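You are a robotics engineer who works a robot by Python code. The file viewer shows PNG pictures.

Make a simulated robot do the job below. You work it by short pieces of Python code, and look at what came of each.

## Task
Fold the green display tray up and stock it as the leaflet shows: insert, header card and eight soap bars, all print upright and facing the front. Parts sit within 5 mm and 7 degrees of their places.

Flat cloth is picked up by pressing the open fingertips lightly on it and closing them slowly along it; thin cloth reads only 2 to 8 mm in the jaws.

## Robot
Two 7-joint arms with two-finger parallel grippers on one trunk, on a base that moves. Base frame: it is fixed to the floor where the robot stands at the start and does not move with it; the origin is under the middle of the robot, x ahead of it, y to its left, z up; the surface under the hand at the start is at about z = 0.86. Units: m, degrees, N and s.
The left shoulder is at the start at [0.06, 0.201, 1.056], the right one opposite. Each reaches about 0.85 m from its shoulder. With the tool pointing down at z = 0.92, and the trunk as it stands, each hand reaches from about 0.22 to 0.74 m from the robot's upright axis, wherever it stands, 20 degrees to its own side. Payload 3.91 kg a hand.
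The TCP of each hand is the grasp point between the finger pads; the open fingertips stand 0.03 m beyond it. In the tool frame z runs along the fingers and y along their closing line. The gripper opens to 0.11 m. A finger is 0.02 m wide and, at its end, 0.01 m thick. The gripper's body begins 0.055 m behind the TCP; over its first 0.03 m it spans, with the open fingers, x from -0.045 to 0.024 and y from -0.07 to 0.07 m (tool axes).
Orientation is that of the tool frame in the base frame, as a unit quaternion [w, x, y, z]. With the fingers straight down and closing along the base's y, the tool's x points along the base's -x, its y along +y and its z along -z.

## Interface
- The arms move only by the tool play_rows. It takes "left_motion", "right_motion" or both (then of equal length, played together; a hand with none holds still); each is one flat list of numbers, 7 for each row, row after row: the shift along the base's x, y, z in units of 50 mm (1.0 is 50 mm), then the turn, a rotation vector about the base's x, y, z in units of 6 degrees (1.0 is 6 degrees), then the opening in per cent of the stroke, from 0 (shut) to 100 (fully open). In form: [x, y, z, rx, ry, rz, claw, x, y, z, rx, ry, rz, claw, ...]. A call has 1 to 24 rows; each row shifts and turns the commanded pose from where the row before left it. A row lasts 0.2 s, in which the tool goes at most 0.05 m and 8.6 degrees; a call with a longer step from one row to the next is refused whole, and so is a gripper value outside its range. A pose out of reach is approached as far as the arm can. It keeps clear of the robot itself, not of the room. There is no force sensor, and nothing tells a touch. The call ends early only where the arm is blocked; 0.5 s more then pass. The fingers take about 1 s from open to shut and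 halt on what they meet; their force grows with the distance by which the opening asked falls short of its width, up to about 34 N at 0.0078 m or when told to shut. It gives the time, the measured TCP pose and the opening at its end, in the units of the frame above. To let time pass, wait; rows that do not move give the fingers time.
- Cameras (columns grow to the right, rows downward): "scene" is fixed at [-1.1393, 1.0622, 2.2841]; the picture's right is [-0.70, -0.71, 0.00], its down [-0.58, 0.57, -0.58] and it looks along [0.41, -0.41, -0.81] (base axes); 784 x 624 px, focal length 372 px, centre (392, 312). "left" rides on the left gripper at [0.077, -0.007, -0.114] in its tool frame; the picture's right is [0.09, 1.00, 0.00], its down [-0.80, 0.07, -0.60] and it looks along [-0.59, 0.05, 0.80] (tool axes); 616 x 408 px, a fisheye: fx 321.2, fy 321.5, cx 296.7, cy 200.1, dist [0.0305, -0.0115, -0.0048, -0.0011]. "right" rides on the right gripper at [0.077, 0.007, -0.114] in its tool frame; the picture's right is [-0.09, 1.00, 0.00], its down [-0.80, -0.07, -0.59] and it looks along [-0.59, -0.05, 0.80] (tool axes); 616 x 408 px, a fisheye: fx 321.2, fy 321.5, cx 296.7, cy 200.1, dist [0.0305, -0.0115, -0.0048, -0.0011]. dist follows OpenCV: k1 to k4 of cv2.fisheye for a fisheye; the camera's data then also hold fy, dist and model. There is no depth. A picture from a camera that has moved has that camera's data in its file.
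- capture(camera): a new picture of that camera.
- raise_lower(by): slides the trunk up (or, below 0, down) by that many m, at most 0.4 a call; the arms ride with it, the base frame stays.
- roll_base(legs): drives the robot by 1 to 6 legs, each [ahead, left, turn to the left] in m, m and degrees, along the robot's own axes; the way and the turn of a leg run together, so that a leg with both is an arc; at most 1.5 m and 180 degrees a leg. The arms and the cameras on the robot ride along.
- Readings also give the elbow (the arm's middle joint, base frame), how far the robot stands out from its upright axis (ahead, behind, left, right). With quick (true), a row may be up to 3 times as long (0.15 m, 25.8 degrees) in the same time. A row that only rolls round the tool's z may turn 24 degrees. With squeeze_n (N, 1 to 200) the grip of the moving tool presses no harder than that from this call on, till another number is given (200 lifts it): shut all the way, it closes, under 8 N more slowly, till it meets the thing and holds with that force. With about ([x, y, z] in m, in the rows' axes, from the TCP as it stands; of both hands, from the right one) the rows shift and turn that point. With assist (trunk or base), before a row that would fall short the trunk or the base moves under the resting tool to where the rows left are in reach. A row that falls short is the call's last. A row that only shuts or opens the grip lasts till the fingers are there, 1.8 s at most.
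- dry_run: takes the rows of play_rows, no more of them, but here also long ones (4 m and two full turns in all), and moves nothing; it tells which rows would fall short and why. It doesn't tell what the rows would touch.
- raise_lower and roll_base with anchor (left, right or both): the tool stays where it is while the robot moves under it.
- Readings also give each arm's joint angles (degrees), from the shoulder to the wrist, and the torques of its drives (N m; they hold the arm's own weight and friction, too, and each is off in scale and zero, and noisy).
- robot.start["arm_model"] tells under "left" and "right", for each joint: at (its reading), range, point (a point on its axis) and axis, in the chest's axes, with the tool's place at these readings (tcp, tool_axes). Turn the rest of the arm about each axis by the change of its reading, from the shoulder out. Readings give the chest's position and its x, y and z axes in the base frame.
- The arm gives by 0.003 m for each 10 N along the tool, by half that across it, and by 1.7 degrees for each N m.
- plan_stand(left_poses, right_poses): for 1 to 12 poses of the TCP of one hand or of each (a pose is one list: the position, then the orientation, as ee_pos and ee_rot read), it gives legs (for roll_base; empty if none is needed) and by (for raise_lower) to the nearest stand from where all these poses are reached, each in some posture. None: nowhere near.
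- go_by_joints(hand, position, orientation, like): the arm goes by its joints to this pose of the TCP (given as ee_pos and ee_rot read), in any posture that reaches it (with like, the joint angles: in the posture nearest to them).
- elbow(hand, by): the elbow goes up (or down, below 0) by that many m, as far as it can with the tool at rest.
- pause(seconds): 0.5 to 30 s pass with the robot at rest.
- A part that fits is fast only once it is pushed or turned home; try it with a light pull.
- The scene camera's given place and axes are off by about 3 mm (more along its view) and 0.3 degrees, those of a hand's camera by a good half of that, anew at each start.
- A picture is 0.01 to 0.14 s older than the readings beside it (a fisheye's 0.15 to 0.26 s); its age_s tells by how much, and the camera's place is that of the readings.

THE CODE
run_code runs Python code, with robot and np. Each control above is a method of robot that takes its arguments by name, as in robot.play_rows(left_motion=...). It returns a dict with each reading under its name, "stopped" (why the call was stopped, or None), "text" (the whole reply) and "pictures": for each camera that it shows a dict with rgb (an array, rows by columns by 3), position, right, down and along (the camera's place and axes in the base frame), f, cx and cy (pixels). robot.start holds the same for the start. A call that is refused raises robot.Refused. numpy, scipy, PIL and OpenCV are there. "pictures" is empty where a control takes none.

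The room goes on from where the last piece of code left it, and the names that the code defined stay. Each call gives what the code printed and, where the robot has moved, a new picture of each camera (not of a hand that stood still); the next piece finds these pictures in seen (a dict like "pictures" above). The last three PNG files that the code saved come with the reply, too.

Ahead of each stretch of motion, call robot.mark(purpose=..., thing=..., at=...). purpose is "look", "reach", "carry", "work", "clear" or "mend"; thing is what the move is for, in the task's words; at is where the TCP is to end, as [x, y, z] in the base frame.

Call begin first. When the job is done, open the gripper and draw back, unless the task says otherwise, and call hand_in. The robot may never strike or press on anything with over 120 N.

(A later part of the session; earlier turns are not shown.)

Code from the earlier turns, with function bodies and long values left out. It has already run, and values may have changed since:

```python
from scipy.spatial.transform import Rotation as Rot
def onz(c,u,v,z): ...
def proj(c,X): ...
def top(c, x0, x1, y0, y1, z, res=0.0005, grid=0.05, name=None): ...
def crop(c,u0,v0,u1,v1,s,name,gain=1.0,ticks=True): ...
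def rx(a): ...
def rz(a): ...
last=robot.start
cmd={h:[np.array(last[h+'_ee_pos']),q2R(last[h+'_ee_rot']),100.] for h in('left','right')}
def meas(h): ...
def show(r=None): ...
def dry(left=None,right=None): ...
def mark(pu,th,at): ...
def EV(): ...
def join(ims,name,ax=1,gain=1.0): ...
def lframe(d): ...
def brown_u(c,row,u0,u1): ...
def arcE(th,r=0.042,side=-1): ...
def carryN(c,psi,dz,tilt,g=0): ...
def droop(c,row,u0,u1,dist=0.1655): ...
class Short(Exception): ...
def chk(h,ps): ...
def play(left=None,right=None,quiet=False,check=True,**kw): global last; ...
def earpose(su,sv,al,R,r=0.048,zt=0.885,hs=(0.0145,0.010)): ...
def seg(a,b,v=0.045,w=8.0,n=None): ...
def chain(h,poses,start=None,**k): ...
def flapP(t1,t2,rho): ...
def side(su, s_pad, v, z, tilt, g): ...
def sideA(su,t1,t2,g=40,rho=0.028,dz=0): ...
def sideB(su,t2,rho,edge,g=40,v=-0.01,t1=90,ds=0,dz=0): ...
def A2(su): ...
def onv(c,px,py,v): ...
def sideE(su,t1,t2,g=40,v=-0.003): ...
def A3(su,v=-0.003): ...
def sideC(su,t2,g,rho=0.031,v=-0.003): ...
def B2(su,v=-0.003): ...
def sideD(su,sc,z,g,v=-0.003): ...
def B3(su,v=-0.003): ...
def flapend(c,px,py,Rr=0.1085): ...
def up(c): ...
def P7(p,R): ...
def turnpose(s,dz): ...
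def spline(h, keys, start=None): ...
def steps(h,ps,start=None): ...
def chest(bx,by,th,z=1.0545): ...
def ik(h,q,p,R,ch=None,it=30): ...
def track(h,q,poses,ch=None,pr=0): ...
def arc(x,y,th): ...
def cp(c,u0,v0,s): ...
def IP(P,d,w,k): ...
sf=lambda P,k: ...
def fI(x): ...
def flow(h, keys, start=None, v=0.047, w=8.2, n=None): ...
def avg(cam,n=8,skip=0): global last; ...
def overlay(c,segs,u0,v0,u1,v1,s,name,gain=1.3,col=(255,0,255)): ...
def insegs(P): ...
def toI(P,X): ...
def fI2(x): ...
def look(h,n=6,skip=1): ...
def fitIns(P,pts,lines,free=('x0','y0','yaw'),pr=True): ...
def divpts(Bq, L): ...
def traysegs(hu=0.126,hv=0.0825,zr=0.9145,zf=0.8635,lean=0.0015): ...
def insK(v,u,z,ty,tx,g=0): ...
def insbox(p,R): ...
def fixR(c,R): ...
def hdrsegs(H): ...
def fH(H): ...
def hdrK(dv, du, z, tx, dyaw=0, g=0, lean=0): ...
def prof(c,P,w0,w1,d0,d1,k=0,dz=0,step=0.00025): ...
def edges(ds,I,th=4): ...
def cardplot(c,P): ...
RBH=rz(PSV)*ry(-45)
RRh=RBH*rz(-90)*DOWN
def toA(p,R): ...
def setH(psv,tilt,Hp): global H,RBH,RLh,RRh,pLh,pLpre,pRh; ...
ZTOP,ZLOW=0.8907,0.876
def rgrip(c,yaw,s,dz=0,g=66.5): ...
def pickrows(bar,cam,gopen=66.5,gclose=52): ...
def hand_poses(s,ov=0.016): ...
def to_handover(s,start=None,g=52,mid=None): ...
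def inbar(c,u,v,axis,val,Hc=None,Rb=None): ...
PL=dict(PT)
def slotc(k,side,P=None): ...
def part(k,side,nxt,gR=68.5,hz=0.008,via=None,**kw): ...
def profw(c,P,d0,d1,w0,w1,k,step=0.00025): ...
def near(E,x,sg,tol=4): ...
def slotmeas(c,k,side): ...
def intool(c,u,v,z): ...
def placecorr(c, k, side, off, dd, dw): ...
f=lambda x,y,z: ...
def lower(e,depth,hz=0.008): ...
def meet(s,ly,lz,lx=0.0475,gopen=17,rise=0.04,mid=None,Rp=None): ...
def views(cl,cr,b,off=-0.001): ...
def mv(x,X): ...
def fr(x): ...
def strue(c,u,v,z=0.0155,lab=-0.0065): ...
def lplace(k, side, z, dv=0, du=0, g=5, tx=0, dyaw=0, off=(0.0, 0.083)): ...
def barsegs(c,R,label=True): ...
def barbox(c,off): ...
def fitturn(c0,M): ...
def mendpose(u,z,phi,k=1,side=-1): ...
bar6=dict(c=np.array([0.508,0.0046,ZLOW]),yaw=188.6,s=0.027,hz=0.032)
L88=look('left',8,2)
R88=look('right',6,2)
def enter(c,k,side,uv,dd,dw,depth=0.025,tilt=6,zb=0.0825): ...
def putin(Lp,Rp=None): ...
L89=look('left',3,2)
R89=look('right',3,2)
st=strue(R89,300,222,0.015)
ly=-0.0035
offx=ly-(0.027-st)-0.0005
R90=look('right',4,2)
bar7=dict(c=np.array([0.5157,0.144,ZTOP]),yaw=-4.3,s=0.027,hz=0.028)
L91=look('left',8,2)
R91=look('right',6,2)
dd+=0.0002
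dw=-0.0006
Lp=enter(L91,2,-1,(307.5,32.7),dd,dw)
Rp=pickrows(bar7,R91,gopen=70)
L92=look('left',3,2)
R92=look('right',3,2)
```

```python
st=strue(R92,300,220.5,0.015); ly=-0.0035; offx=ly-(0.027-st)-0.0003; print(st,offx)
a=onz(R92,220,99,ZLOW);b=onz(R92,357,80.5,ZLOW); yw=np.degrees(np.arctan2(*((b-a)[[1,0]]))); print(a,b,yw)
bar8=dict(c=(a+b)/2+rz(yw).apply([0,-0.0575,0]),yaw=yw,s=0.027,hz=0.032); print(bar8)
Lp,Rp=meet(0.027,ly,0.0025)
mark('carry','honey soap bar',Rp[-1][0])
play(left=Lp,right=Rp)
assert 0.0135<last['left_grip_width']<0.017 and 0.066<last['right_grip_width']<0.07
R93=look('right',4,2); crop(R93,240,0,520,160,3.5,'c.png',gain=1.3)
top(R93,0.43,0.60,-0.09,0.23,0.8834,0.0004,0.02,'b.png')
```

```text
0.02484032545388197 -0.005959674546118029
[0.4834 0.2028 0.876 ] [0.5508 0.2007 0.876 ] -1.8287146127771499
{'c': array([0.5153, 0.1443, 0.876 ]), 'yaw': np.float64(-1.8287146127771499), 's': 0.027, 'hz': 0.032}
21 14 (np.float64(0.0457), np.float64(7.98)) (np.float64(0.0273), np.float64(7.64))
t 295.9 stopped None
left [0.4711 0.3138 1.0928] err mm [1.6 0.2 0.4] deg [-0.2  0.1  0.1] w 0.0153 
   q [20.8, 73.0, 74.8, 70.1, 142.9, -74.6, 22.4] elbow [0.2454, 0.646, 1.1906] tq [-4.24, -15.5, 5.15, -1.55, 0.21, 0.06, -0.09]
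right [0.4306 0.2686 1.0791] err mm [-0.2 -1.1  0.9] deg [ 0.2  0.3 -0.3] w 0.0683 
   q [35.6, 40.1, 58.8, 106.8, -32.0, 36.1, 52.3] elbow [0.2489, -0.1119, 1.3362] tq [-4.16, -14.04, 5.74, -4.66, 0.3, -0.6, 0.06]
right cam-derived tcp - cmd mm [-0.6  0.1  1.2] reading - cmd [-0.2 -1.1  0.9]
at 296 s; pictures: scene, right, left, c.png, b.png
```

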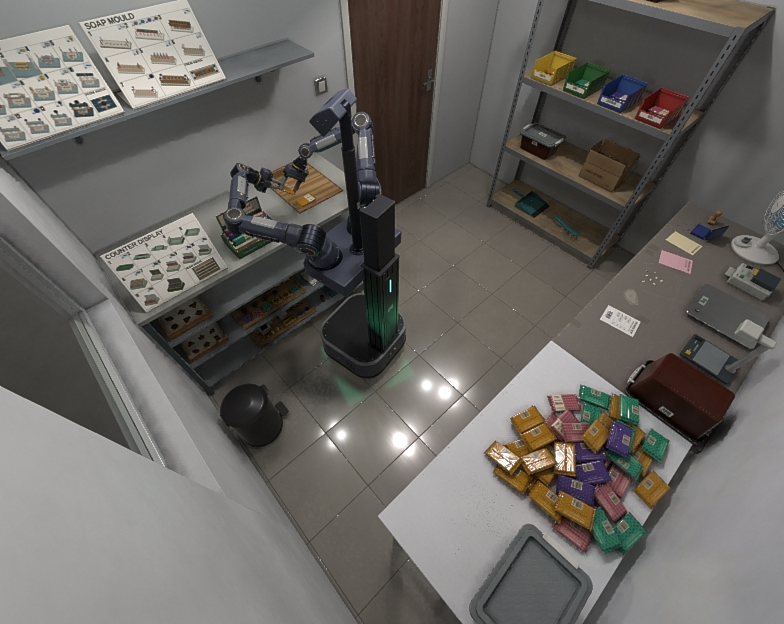

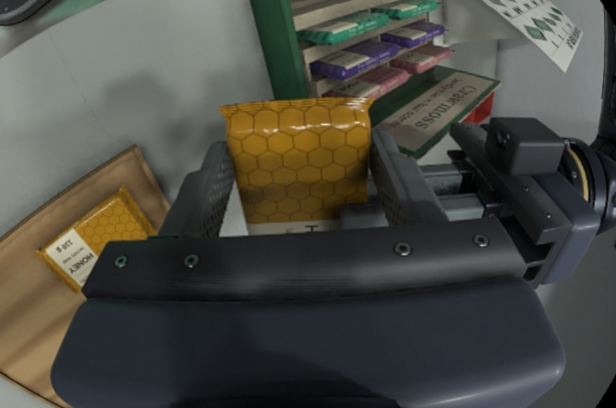

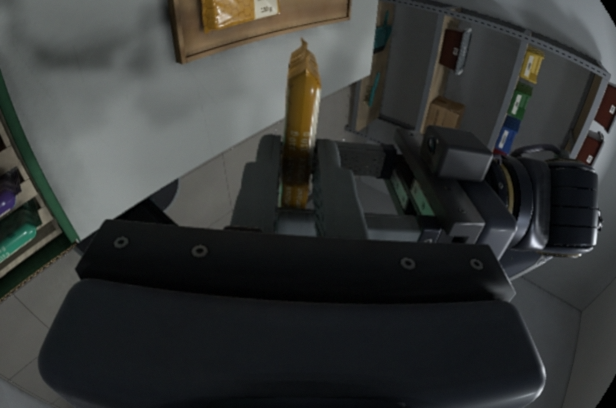

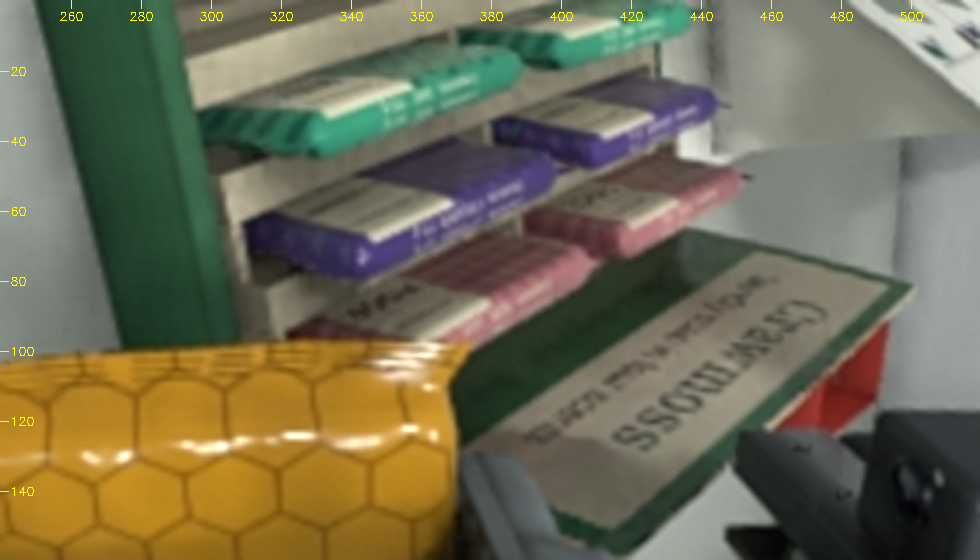

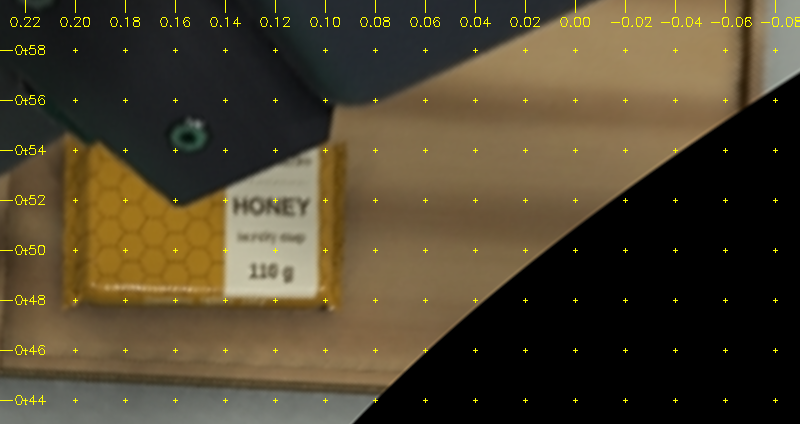

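```python
def part(k,side,nxt,gR=68.5,hz=0.008,rest=None,**kw):
    p,R,g=cmd['right']; n_=RBH.apply([0,0,1])
    Rp=[[p,R,gR+3],[p+n_*0.012,R,gR+3],[p+n_*0.04,R,gR+3]]
    if nxt is not None:
        hv=rgrip(nxt['c'],nxt['yaw'],nxt['s'],nxt.get('hz',0.028))
        Rp+=flow('right',[(hv[0]+[-0.012,0.012,0.05],Rot.from_rotvec((R*hv[1].inv()).as_rotvec()*0.1)*hv[1],gR),(hv[0],hv[1],gR,0.028)],start=Rp[-1])
    else: Rp+=flow('right',[rest],start=Rp[-1],v=0.03)
    hl=lplace(k,side,hz,**kw); p,R,g=cmd['left']
    Rm=lambda f:Rot.from_rotvec((hl[1]*R.inv()).as_rotvec()*f)*R
    Lp=[list(cmd['left'])]*3+flow('left',[(np.array([(p[0]+hl[0][0])/2-0.015,(p[1]+hl[0][1])/2,1.11]),Rm(0.6),g),(hl[0]+[-0.002,-0.003,0.045],hl[1],g),(hl[0],hl[1],g,0.02)])
    return Lp+[Lp[-1]],Rp+[Rp[-1]]
bar8['yaw']=-1.4
Lp,Rp=part(3,1,bar8,gR=70,off=(offx,0.0825),dv=0.0003,du=0.002,tx=6); print(len(Lp),len(Rp),steps('left',Lp),steps('right',Rp)); print(np.round([p[0] for p in Lp[-7:]],3).tolist())
mark('carry','honey soap bar',lplace(3,1,-0.025)[0])
play(left=Lp,right=Rp)
L94=look('left',8,2);R94=look('right',6,2)
views(L94,R94,bar8,offx)
dd,dw=slotmeas(L94,3,1)
P=PL; print('rib in front of mint',[near(edges(*prof(L94,P,-a,-b,0.128,0.145,2),8),(P['e1']+2*P['pit'])*1000,-1) for a,b in((0.02,0.004),(0.05,0.03))])
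```

```text
19 16 (np.float64(0.0371), np.float64(7.68)) (np.float64(0.028), np.float64(7.97))
[[0.408, 0.528, 1.089], [0.404, 0.559, 1.071], [0.401, 0.581, 1.049], [0.401, 0.588, 1.027], [0.402, 0.589, 1.009], [0.403, 0.59, 0.99], [0.403, 0.59, 0.99]]
t 300.5 stopped None
left [0.403  0.5902 0.9887] err mm [ 0.4  0.4 -1.4] deg [-0.1  0.4  0.2] w 0.0152 
   q [42.5, 59.8, 68.7, 93.0, 100.6, -86.7, -58.9] elbow [0.1384, 0.7374, 1.2295] tq [-5.43, -15.44, 6.41, -3.15, -0.55, 0.34, 0.04]
right [0.515  0.1702 0.9293] err mm [-0.9 -1.1 -1.4] deg [-0.1 -0.1 -0.2] w 0.0771 
   q [7.4, 52.8, 16.0, 83.1, -42.0, 54.2, 131.8] elbow [0.3162, 0.0076, 1.321] tq [-5.59, -16.77, 3.29, -4.18, 0.03, 0.04, 0.02]
left cam-derived tcp - cmd mm [-0.  0. -1.] reading - cmd [ 0.4  0.4 -1.4]
right cam-derived tcp - cmd mm [-1.8  1.2  0.6] reading - cmd [-0.9 -1.1 -1.4]
slot edge offsets mm: d [1.54] w [1.47]
rib in front of mint [1.2399999999999523, nan]
at 300 s; pictures: scene, right, left, a.png, b.png
```

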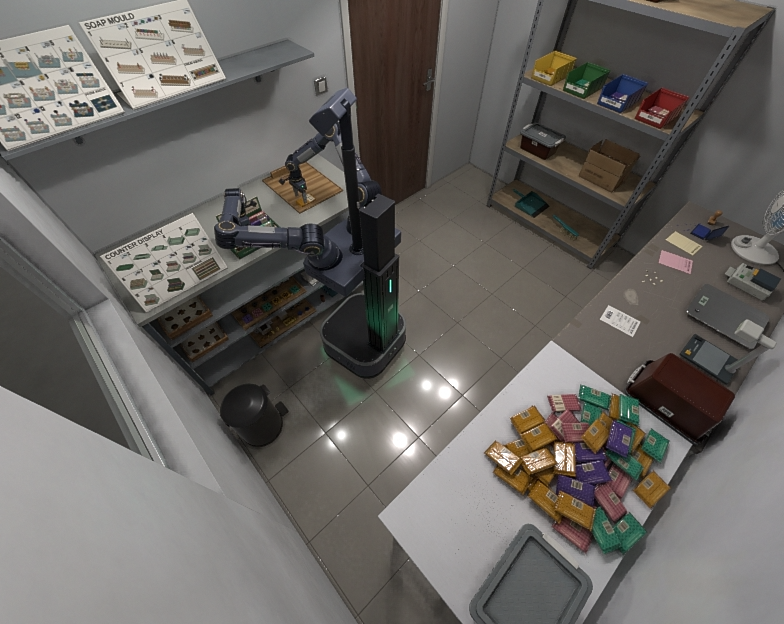

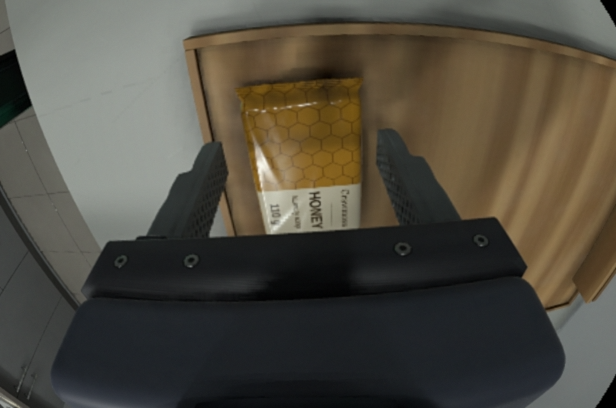

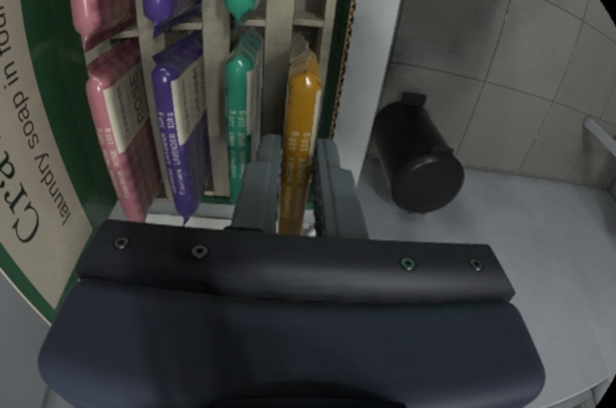

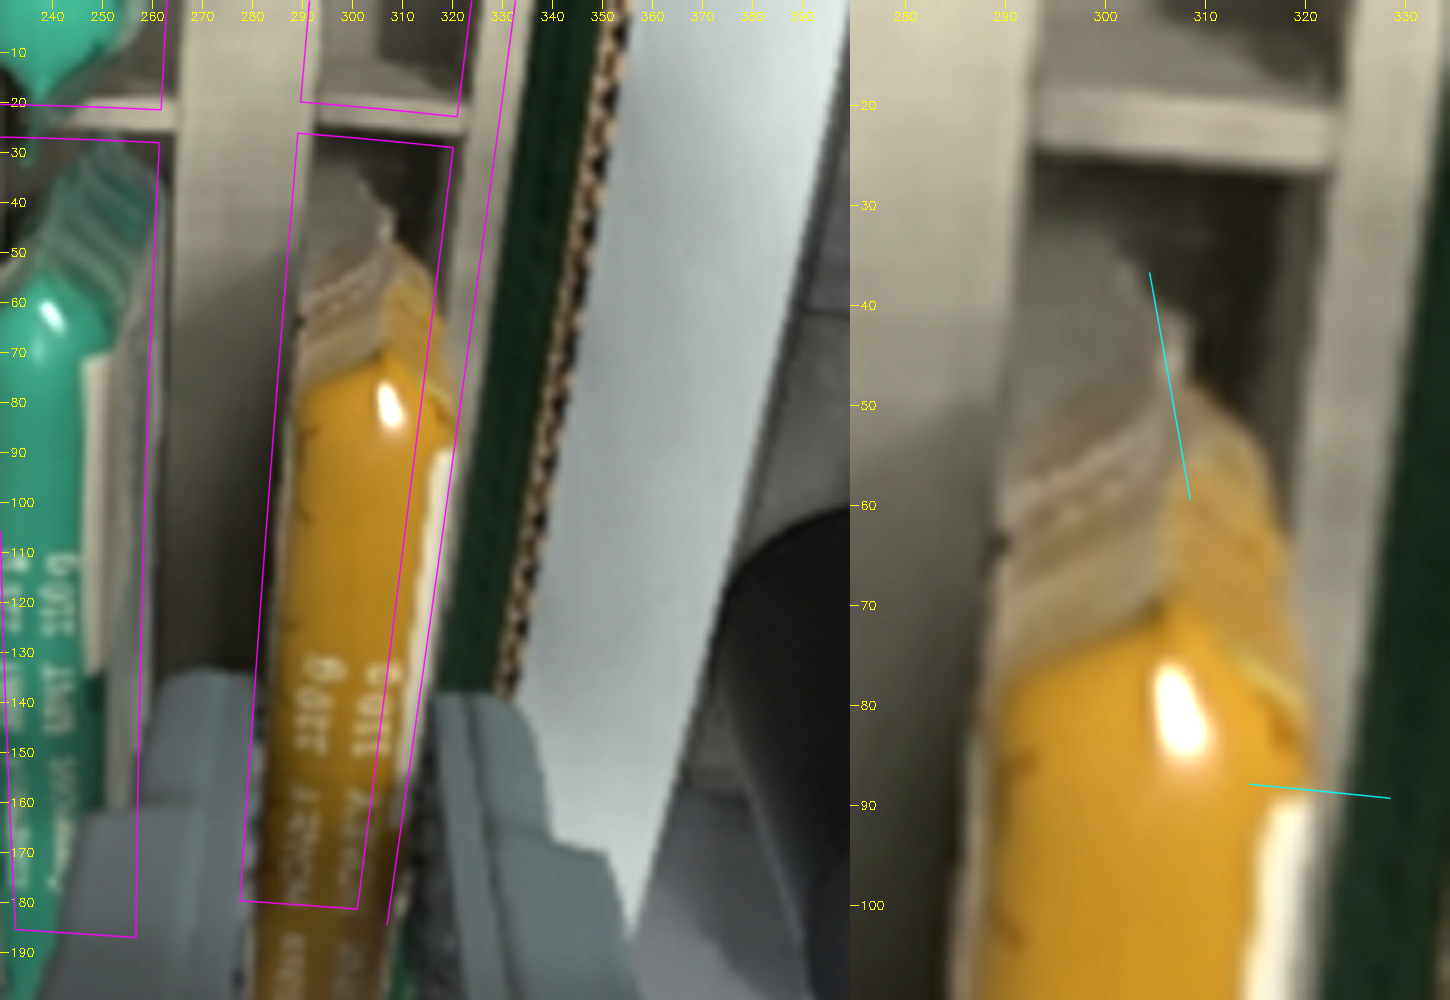

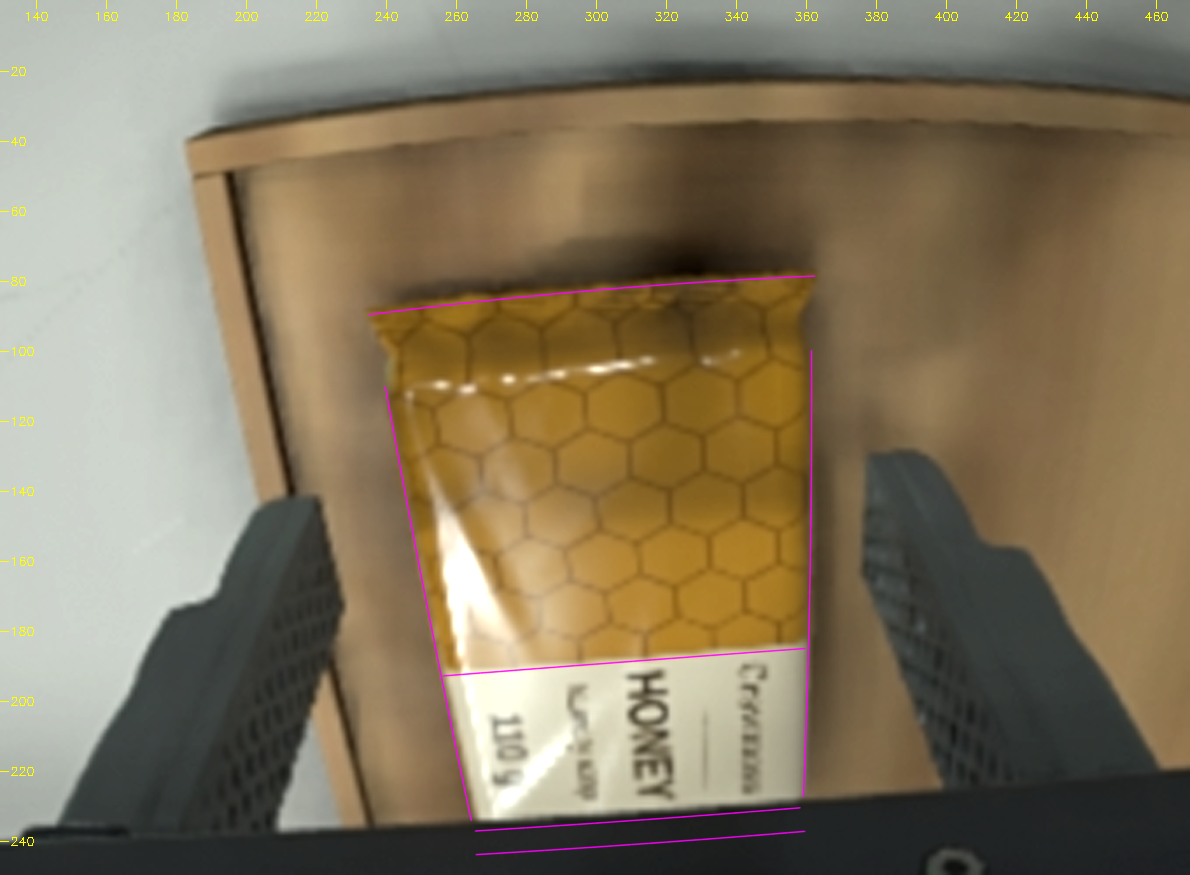

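```python
import inspect
Lp=enter(L94,3,1,(303,35),dd,dw); Rp=pickrows(bar8,R94,gopen=70)
mark('carry','honey soap bar',Lp[-1][0])
ok=putin(Lp,Rp); print(ok)
print('left err mm',np.round((meas('left')[0]-cmd['left'][0])*1e3,1))
R95=look('right'); L95=look('left')
overlay(L95,insegs(PL),200,0,420,220,4,'a.png',gain=1.6)
crop(R95,200,120,400,300,4,'b.png') if False else None
```

```text
corner in tool [0.0525 0.     0.0825] gap mm 4.8  x correction mm -1.4  height mm 7.0
half-way z error mm -0.6 tq [-5.04, -15.54, 6.09, -1.65, 0.0, -0.05, 0.0]
t 303.0 stopped None
left [0.4028 0.5952 0.9526] err mm [ 1.3 -0.3 -0.5] deg [0.1 0.1 0.3] w 0.0152 
   q [46.3, 63.7, 68.0, 92.3, 100.8, -81.7, -62.1] elbow [0.1288, 0.7485, 1.2015] tq [-5.19, -15.03, 6.12, -1.9, -0.08, 0.17, 0.03]
right [0.5175 0.1709 0.8985] err mm [-0.3  0.9 -0.2] deg [-0.2  0.  -0.2] w 0.0685 
   q [7.6, 56.6, 14.2, 82.1, -42.9, 51.1, 132.0] elbow [0.3275, 0.0107, 1.3016] tq [-5.81, -17.81, 2.95, -3.52, -0.1, -0.01, 0.08]
True
left err mm [ 1.3 -0.3 -0.5]
right cam-derived tcp - cmd mm [-0.2  1.6  0.7] reading - cmd [-0.3  0.9 -0.2]
left cam-derived tcp - cmd mm [1.2 1.2 0.1] reading - cmd [ 1.3 -0.3 -0.5]
at 303 s; pictures: scene, right, left, a.png
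```

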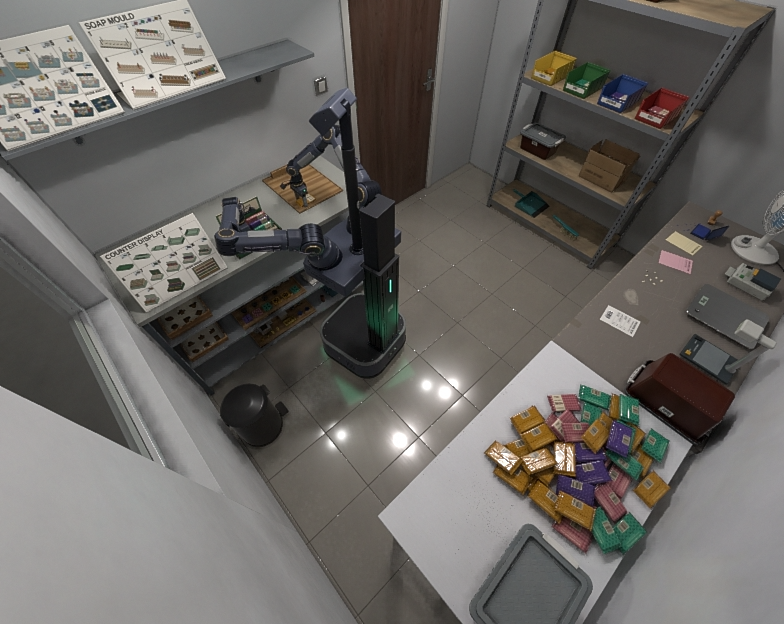

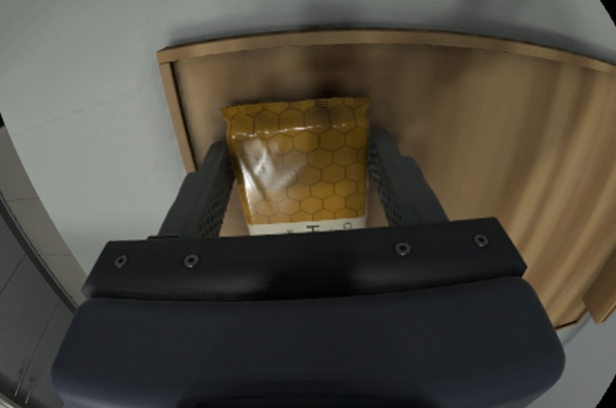

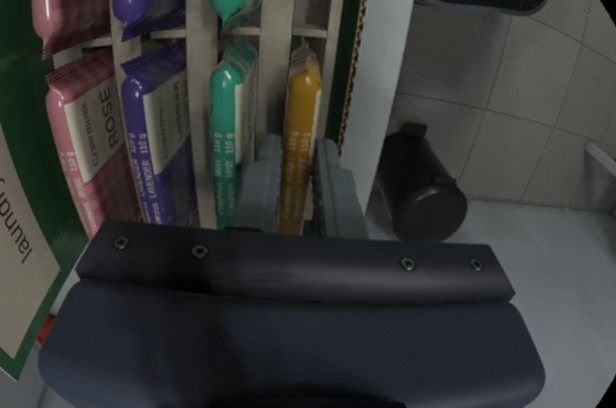

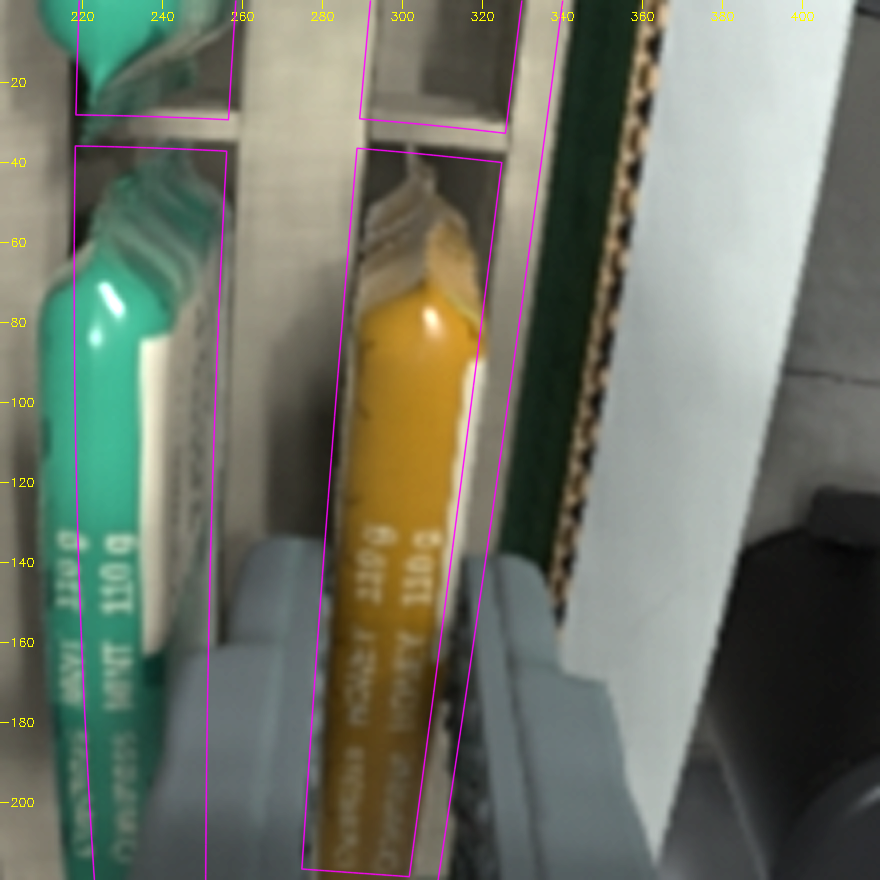

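```python
im=R95['rgb'].astype(float)
for u in (270,300,330):
    col=im[205:240,u-3:u+4,2].mean(1); print(u,np.round(col).astype(int))
crop(R95,220,170,400,250,5,'b.png')
```

```text
270 [ 71  70  70  71  72  72  73  74  75  72  70  68  69  68  67  66  66  69  86 128 153 156 156 154 154 153 155 157 150  82  26  21  25  27  27]
300 [ 45  46  45  45  43  40  39  41  44  43  41  41  41  40  41  50  82 118 141 148 148 148 149 149 151 153 140 104  44  19  24  26  26  26  26]
330 [ 32  32  32  32  32  28  27  28  31  30  30  30  31  38  71 119 137 139 138 138 137 135 135 135 122  85  45  22  21  24  24  24  24  23  24]
at 303 s; pictures: b.png
```

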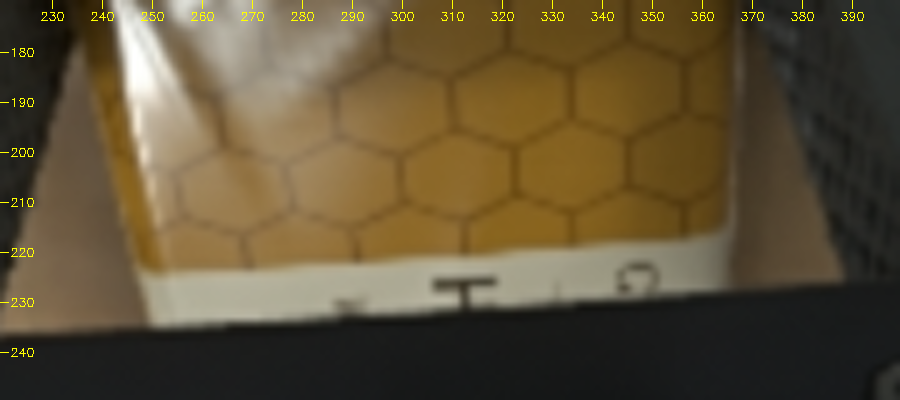

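```python
st=strue(R95,300,221.3,0.015); ly=-0.0035; offx=ly-(0.027-st)-0.0003
print(st,offx)
Lp,Rp=meet(0.027,ly,0.0025)
mark('carry','honey soap bar',Lp[-1][0])
play(left=Lp,right=Rp)
print(meas('left'))
```

```text
0.02600334821087901 -0.004796651789120988
21 13 (np.float64(0.0464), np.float64(8.1)) (np.float64(0.0293), np.float64(8.1))
t 308.2 stopped None
left [0.4692 0.3146 1.0928] err mm [-0.3  1.   0.4] deg [-0.1 -0.  -0.1] w 0.0152 
   q [21.1, 73.4, 74.9, 70.6, 142.3, -74.5, 22.4] elbow [0.2466, 0.6519, 1.1904] tq [-5.56, -16.11, 6.18, -1.19, 0.72, 0.37, -0.03]
right [0.4314 0.267  1.0786] err mm [ 0.6 -2.7  0.4] deg [ 0.2  0.1 -0.3] w 0.0685 
   q [36.9, 41.5, 60.5, 107.0, -35.1, 36.4, 54.3] elbow [0.2489, -0.1143, 1.3317] tq [-4.24, -13.59, 5.84, -3.7, 0.3, -0.62, 0.03]
(array([0.4692, 0.3146, 1.0928]), Rotation.from_matrix(array([[ 0.9845, -0.1131, -0.1342],
                            [-0.1755, -0.6315, -0.7553],
                            [ 0.0007,  0.7671, -0.6415]])))
at 308 s; pictures: scene, right, left
```

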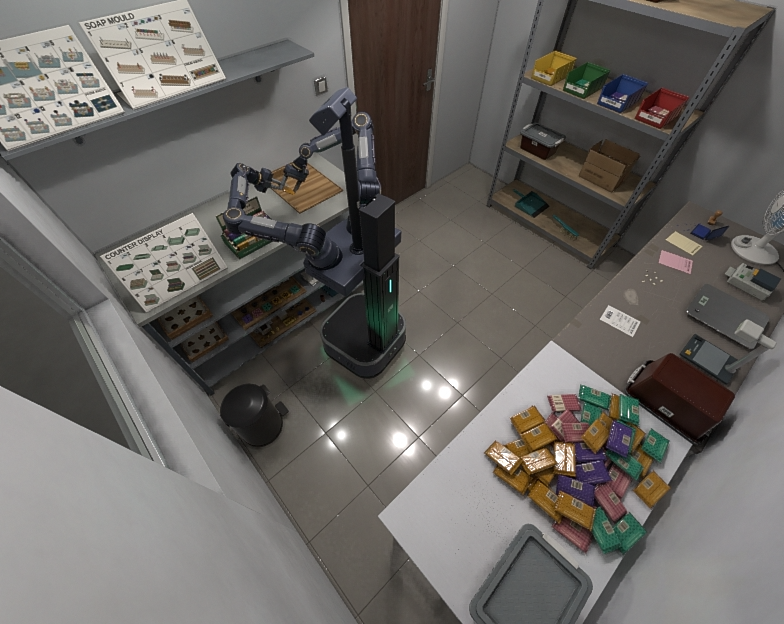

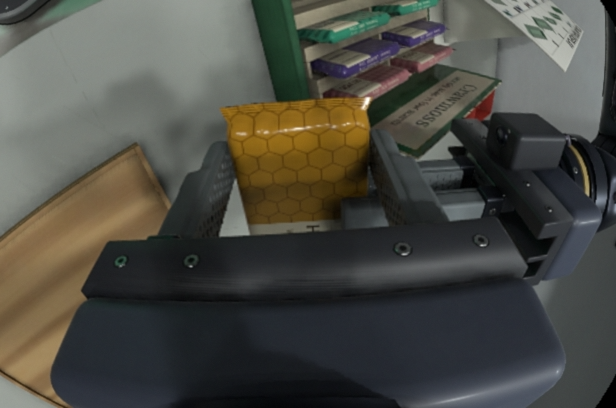

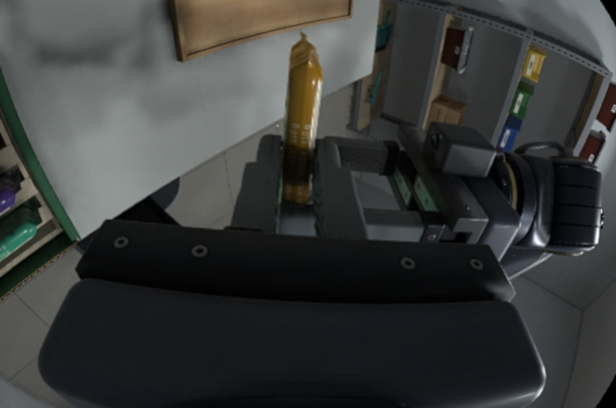

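```python
print(np.round(cmd['right'][0],3)); print(np.round(cmd['right'][1].as_matrix(),2))
c=seen['right']; print(c['position'],c['along'],c['down'],c['right'])
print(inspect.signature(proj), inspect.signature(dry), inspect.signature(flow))
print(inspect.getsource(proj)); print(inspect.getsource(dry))
print({k:v for k,v in last.items() if 'stand' in k or 'chest' in k or 'out' in k})
```

```text
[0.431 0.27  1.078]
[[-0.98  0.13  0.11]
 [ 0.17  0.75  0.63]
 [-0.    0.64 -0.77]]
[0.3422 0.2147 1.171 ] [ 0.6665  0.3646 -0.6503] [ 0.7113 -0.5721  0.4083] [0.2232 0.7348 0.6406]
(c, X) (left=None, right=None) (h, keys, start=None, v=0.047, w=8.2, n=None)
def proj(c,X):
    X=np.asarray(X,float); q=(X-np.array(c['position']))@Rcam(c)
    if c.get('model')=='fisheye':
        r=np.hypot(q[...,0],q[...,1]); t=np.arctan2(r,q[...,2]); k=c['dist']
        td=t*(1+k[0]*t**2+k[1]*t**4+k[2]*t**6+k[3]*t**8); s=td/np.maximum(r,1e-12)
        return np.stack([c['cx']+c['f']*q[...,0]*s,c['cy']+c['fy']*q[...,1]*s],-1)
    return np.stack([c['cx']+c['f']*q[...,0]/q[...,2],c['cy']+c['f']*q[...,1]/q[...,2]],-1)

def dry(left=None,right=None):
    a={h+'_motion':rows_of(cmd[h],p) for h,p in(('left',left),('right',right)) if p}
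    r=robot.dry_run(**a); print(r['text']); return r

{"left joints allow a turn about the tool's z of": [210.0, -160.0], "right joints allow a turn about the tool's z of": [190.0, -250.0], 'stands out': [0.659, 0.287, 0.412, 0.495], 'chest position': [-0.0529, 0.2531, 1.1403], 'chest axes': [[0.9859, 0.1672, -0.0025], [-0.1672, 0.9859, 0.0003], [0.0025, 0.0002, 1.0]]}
at 308 s; pictures: none, as the robot has not moved
```

```python
def camat(h,p,R):
    c=dict(seen[h]); p0,R0=meas(h); T=R*R0.inv()
    c['position']=p+T.apply(np.array(c['position'])-p0)
    for k in('right','down','along'): c[k]=T.apply(c[k])
    return c
pts=np.array([[0.385,0.41,0.865],[0.395,0.665,0.865],[0.53,0.41,1.04],[0.54,0.66,1.04],[0.535,0.405,0.865]])
for p,R in [([0.33,0.22,1.12],RRh),([0.31,0.24,1.10],rz(15)*RRh),([0.30,0.22,1.10],rz(15)*rx(15)*RRh),([0.30,0.22,1.08],rz(10)*rx(20)*RRh),([0.30,0.22,1.08],rx(25)*RRh),([0.30,0.22,1.08],rz(-15)*rx(35)*RRh)]:
    c=camat('right',np.array(p),R); print(p,np.round(c['position'],2),np.round(c['along'],2),np.round(proj(c,pts)).tolist())
```

```text
[0.33, 0.22, 1.12] [0.24 0.17 1.21] [ 0.67  0.37 -0.65] [[288.0, 68.0], [396.0, 26.0], [401.0, 199.0], [480.0, 122.0], [308.0, 158.0]]
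[0.31, 0.24, 1.1] [0.24 0.17 1.19] [ 0.55  0.53 -0.65] [[283.0, 125.0], [393.0, 101.0], [373.0, 275.0], [459.0, 206.0], [284.0, 218.0]]
[0.3, 0.22, 1.1] [0.23 0.12 1.18] [ 0.51  0.68 -0.53] [[243.0, 146.0], [336.0, 108.0], [355.0, 271.0], [414.0, 195.0], [255.0, 235.0]]
[0.3, 0.22, 1.08] [0.23 0.12 1.15] [ 0.56  0.67 -0.49] [[239.0, 141.0], [325.0, 92.0], [366.0, 256.0], [412.0, 173.0], [259.0, 230.0]]
[0.3, 0.22, 1.08] [0.21 0.13 1.14] [ 0.67  0.61 -0.43] [[222.0, 121.0], [300.0, 56.0], [363.0, 218.0], [397.0, 126.0], [254.0, 205.0]]
[0.3, 0.22, 1.08] [0.19 0.15 1.13] [ 0.82  0.48 -0.32] [[177.0, 97.0], [240.0, 7.0], [339.0, 162.0], [352.0, 60.0], [227.0, 170.0]]
at 308 s; pictures: none, as the robot has not moved
```

```python
rest=(np.array([0.315,0.22,1.115]),RRh,85)
Lp,Rp=part(3,-1,None,gR=70,rest=rest,off=(offx,0.0825),dv=0.0003,du=0.002,tx=6)
print(len(Lp),len(Rp),steps('left',Lp),steps('right',Rp))
n=max(len(Lp),len(Rp)); Lp+=[Lp[-1]]*(n-len(Lp)); Rp+=[Rp[-1]]*(n-len(Rp))
r=dry(left=Lp,right=Rp)
for a,b in zip(Lp,Rp): print(np.round(a[0],3),np.round(b[0],3),round(b[2]))
```

```text
19 8 (np.float64(0.0254), np.float64(7.68)) (np.float64(0.0285), np.float64(0.0))
every row is in reach
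[0.469 0.314 1.092] [0.431 0.27  1.078] 73
[0.469 0.314 1.092] [0.429 0.262 1.087] 73
[0.469 0.314 1.092] [0.426 0.244 1.109] 73
[0.462 0.322 1.099] [0.398 0.238 1.11 ] 76
[0.454 0.33  1.103] [0.371 0.232 1.112] 79
[0.447 0.34  1.106] [0.343 0.226 1.113] 82
[0.44  0.35  1.108] [0.315 0.22  1.115] 85
[0.433 0.361 1.109] [0.315 0.22  1.115] 85
[0.427 0.372 1.11 ] [0.315 0.22  1.115] 85
[0.421 0.384 1.11 ] [0.315 0.22  1.115] 85
[0.416 0.397 1.109] [0.315 0.22  1.115] 85
[0.41  0.413 1.102] [0.315 0.22  1.115] 85
[0.404 0.431 1.089] [0.315 0.22  1.115] 85
[0.399 0.448 1.071] [0.315 0.22  1.115] 85
[0.396 0.461 1.049] [0.315 0.22  1.115] 85
[0.395 0.465 1.028] [0.315 0.22  1.115] 85
[0.396 0.467 1.009] [0.315 0.22  1.115] 85
[0.397 0.467 0.99 ] [0.315 0.22  1.115] 85
[0.397 0.467 0.99 ] [0.315 0.22  1.115] 85
at 308 s; pictures: scene
```

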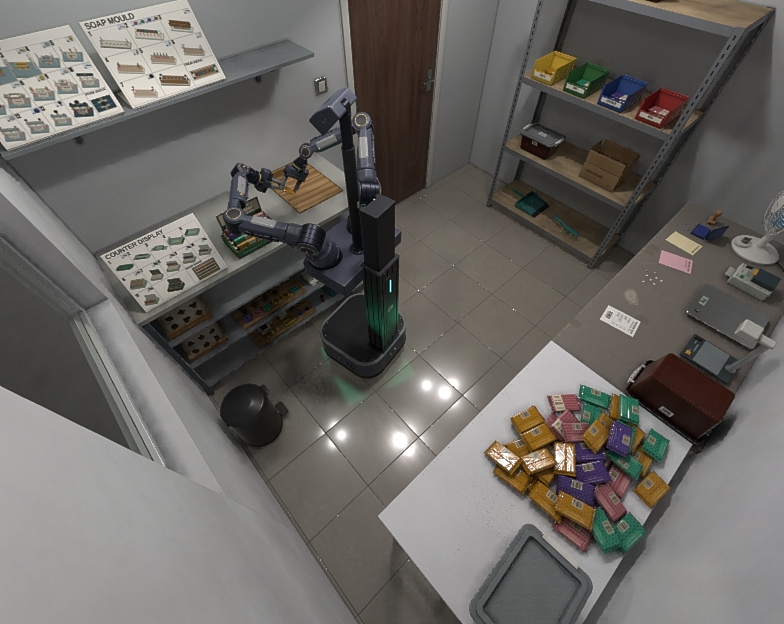

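```python
mark('carry','honey soap bar',Lp[-1][0])
play(left=Lp,right=Rp)
L96=look('left'); R96=look('right')
views(L96,None,None,offx)
print(slotmeas(L96,3,-1))
crop(R96,240,0,500,200,4,'b.png')
```

```text
t 312.9 stopped None
left [0.3965 0.4683 0.9905] err mm [-0.6  0.9  0.2] deg [-0.  -0.   0.1] w 0.0152 
   q [28.7, 64.9, 68.0, 97.6, 99.9, -88.9, -40.4] elbow [0.2019, 0.6919, 1.2267] tq [-5.54, -14.46, 5.97, -2.21, -0.3, 0.21, 0.03]
right [0.3152 0.2176 1.1138] err mm [ 0.2 -2.4 -1.2] deg [ 0.1 -0.  -0. ] w 0.0932 
   q [68.6, 26.3, 89.1, 128.1, -22.5, 35.0, 50.0] elbow [0.129, -0.1591, 1.3789] tq [-2.47, -8.42, 3.45, -4.49, 0.28, -0.49, 0.05]
left cam-derived tcp - cmd mm [ 0.5  2.2 -0.7] reading - cmd [-0.6  0.9  0.2]
right cam-derived tcp - cmd mm [-0.5 -3.  -0.3] reading - cmd [ 0.2 -2.4 -1.2]
slot edge offsets mm: d [-2.04] w [2.32]
(np.float64(-0.002039999999999992), np.float64(0.0023204367086259053))
at 313 s; pictures: scene, right, left, a.png, b.png
```

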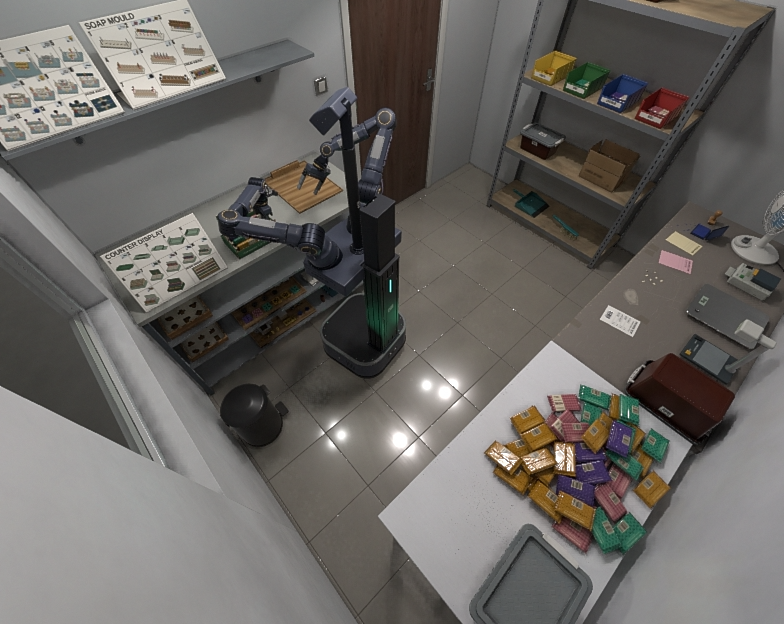

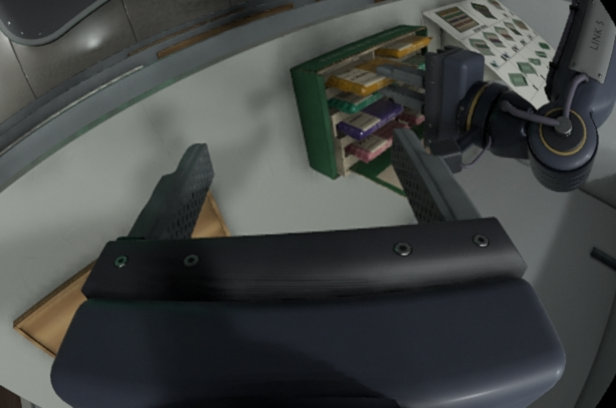

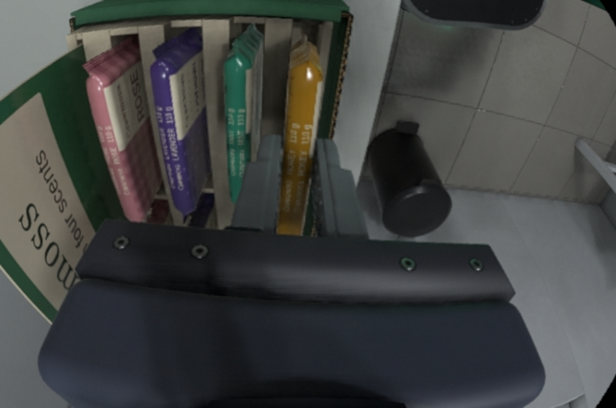

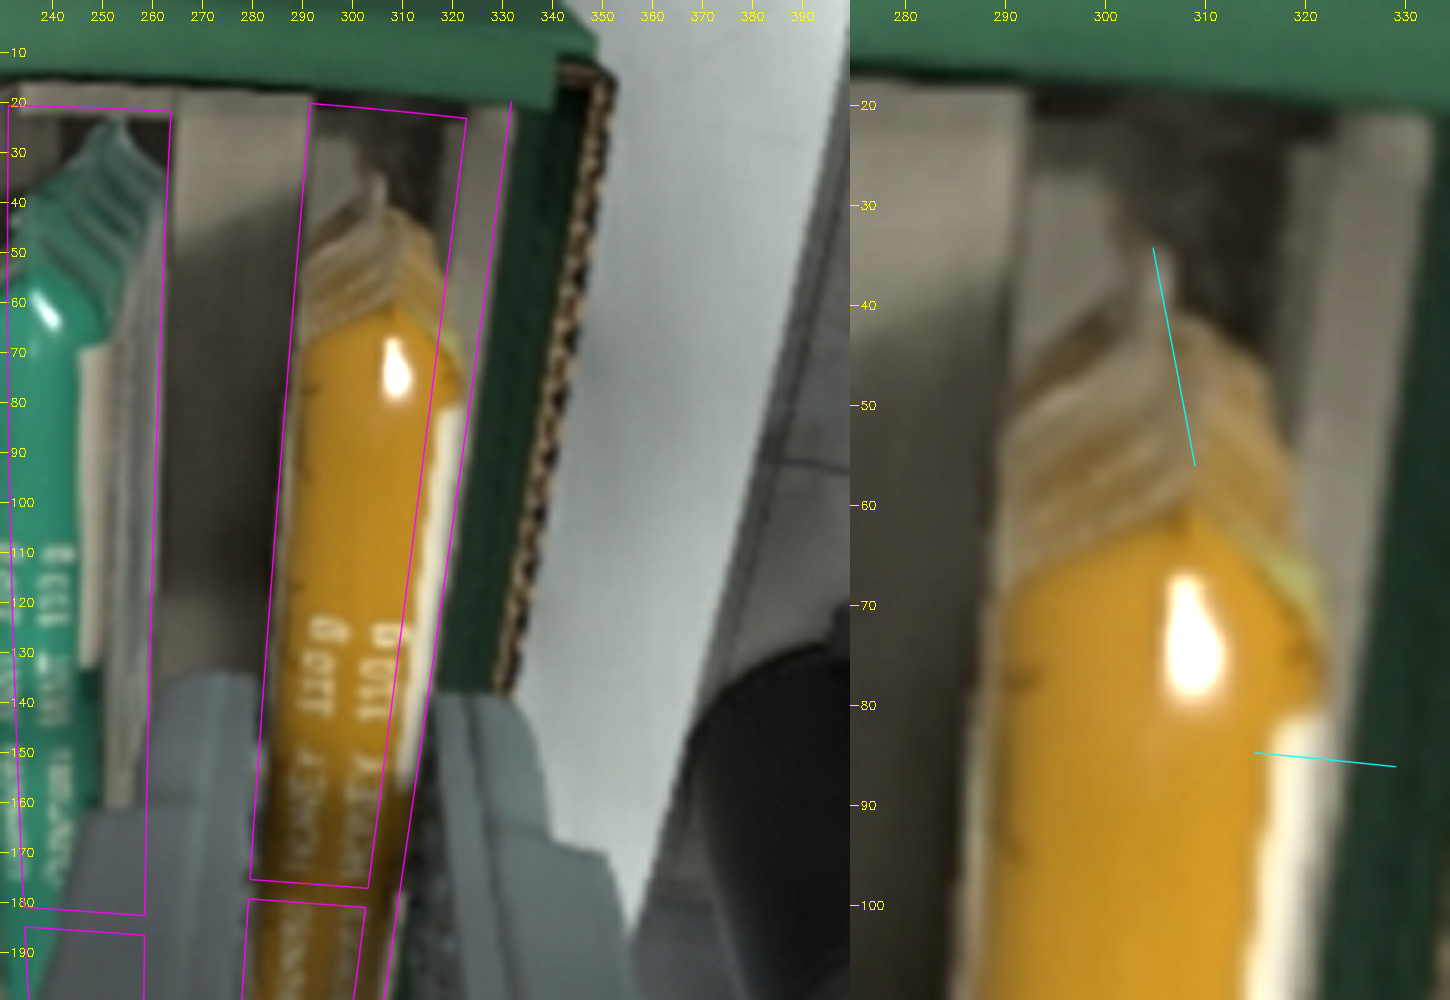

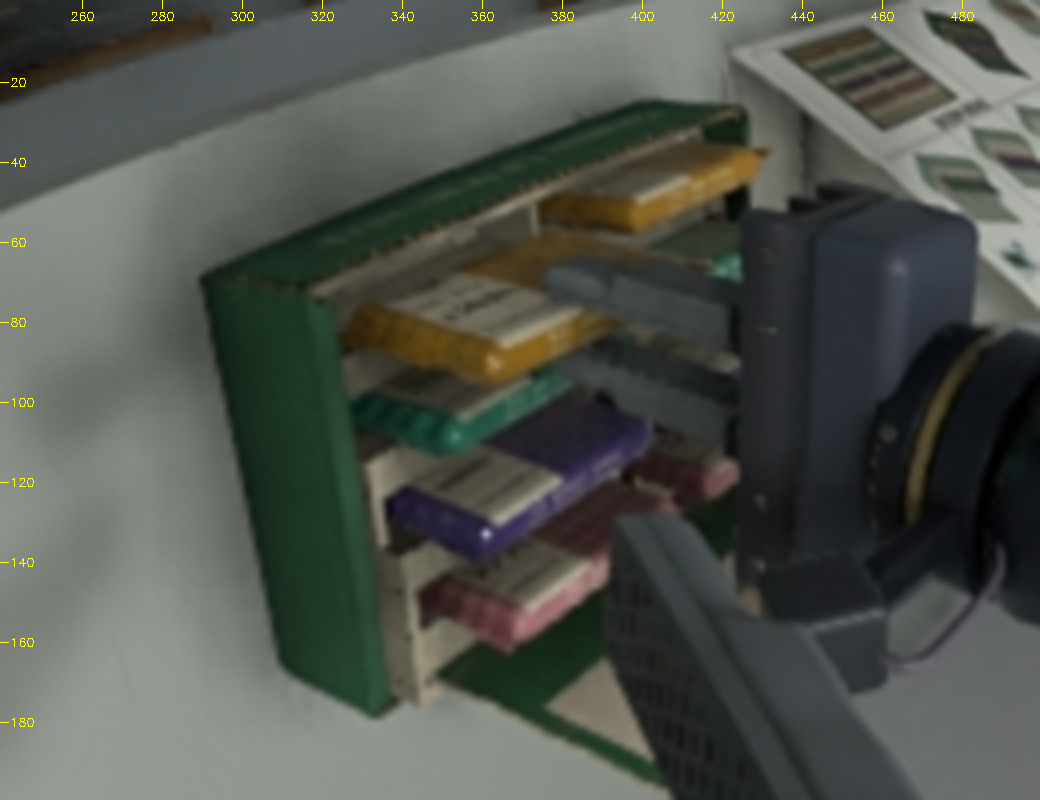

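```python
P=PL; we=P['Ls']; k=3; f=sf(P,k)*1000
print('front edge model',f, edges(*prof(L96,P,we-0.004,we-0.0005,f/1000-0.008,f/1000+0.009,k),4))
print('front edge model',f, edges(*prof(L96,P,we-0.011,we-0.003,f/1000-0.008,f/1000+0.009,k),4))
s=(P['s1']+k*P['pit'])*1000
print('back edge model',s, edges(*prof(L96,P,we-0.004,we+0.001,s/1000-0.008,s/1000+0.008,k),4))
for j in (2,1,0):
    for a,b in((0.003,0.008),(0.013,0.017)):
        print(j,'end model',we*1000,edges(*profw(L96,P,P['s1']+j*P['pit']+a,P['s1']+j*P['pit']+b,we-0.008,we+0.008,j),8))
overlay(L96,insegs(PL),60,0,360,70,5,'a.png',gain=1.7)
```

```text
front edge model 155.04999999999998 [(152.81, 15), (155.61, 6), (161.1, -25)]
front edge model 155.04999999999998 [(153.01, 14), (155.47, 9), (161.06, -24)]
back edge model 136.24999999999997 [(136.68, -24)]
2 end model 121.69956329137409 [(120.75, 25), (124.44, -39), (126.06, 23)]
2 end model 121.69956329137409 [(120.73, 26), (124.36, -38), (126.02, 22)]
1 end model 121.69956329137409 [(120.65, 49), (124.63, -54), (127.94, 17)]
1 end model 121.69956329137409 [(120.65, 65), (124.69, -63), (127.91, 18)]
0 end model 121.69956329137409 [(120.46, 62), (124.47, -35), (127.42, -28)]
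0 end model 121.69956329137409 [(120.45, 66), (124.71, -34), (127.42, -18)]
at 313 s; pictures: a.png
```

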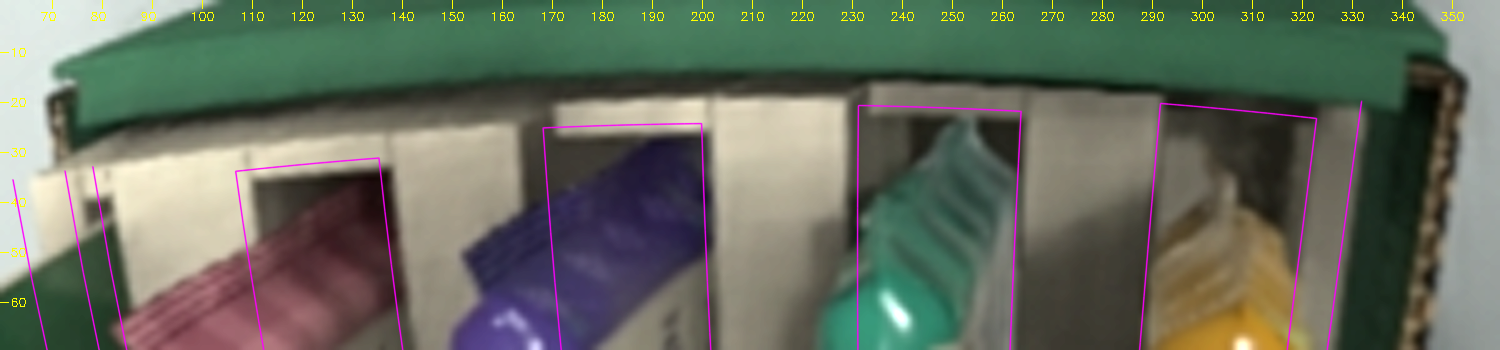

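```python
Lp=enter(L96,3,-1,(304.5,34),0.0005,-0.0009)
for q in Lp: print(np.round(q[0],4))
mark('carry','honey soap bar',Lp[-1][0])
ok=putin(Lp); print(ok)
L97=look('left'); R97=look('right')
overlay(L97,insegs(PL),200,0,420,220,4,'a.png',gain=1.6)
crop(R97,280,10,450,190,6,'b.png')
```

```text
corner in tool [0.0528 0.     0.0825] gap mm 5.5  x correction mm -1.4  height mm 7.3
[0.3957 0.467  0.9863]
[0.3957 0.467  0.981 ]
[0.3955 0.4625 0.978 ]
[0.3955 0.4618 0.9766]
[0.3956 0.4643 0.9732]
[0.3957 0.4669 0.9689]
[0.3958 0.4704 0.9623]
[0.3959 0.4721 0.9569]
[0.3959 0.4724 0.9529]
half-way z error mm -0.5 tq [-6.44, -13.76, 6.34, -1.52, 0.47, 0.47, -0.07]
t 315.7 stopped None
left [0.3976 0.4723 0.9522] err mm [ 1.7 -0.1 -0.7] deg [ 0. -0. -0.] w 0.0152 
   q [33.8, 68.7, 67.9, 98.4, 98.5, -83.4, -42.9] elbow [0.1934, 0.7132, 1.1941] tq [-5.06, -14.77, 6.29, -1.48, 0.15, -0.03, -0.09]
right [0.3149 0.2187 1.1136] err mm [-0.1 -1.3 -1.4] deg [ 0.1 -0.  -0. ] w 0.0932 
   q [68.9, 26.1, 89.7, 127.9, -22.2, 35.3, 50.1] elbow [0.13, -0.1583, 1.3752] tq [-2.14, -8.45, 3.74, -4.23, 0.29, -0.48, 0.03]
True
left cam-derived tcp - cmd mm [0.9 1.1 0.1] reading - cmd [ 1.7 -0.1 -0.7]
right cam-derived tcp - cmd mm [-0.3 -2.6 -0.7] reading - cmd [-0.1 -1.3 -1.4]
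at 316 s; pictures: scene, left, a.png, b.png
```

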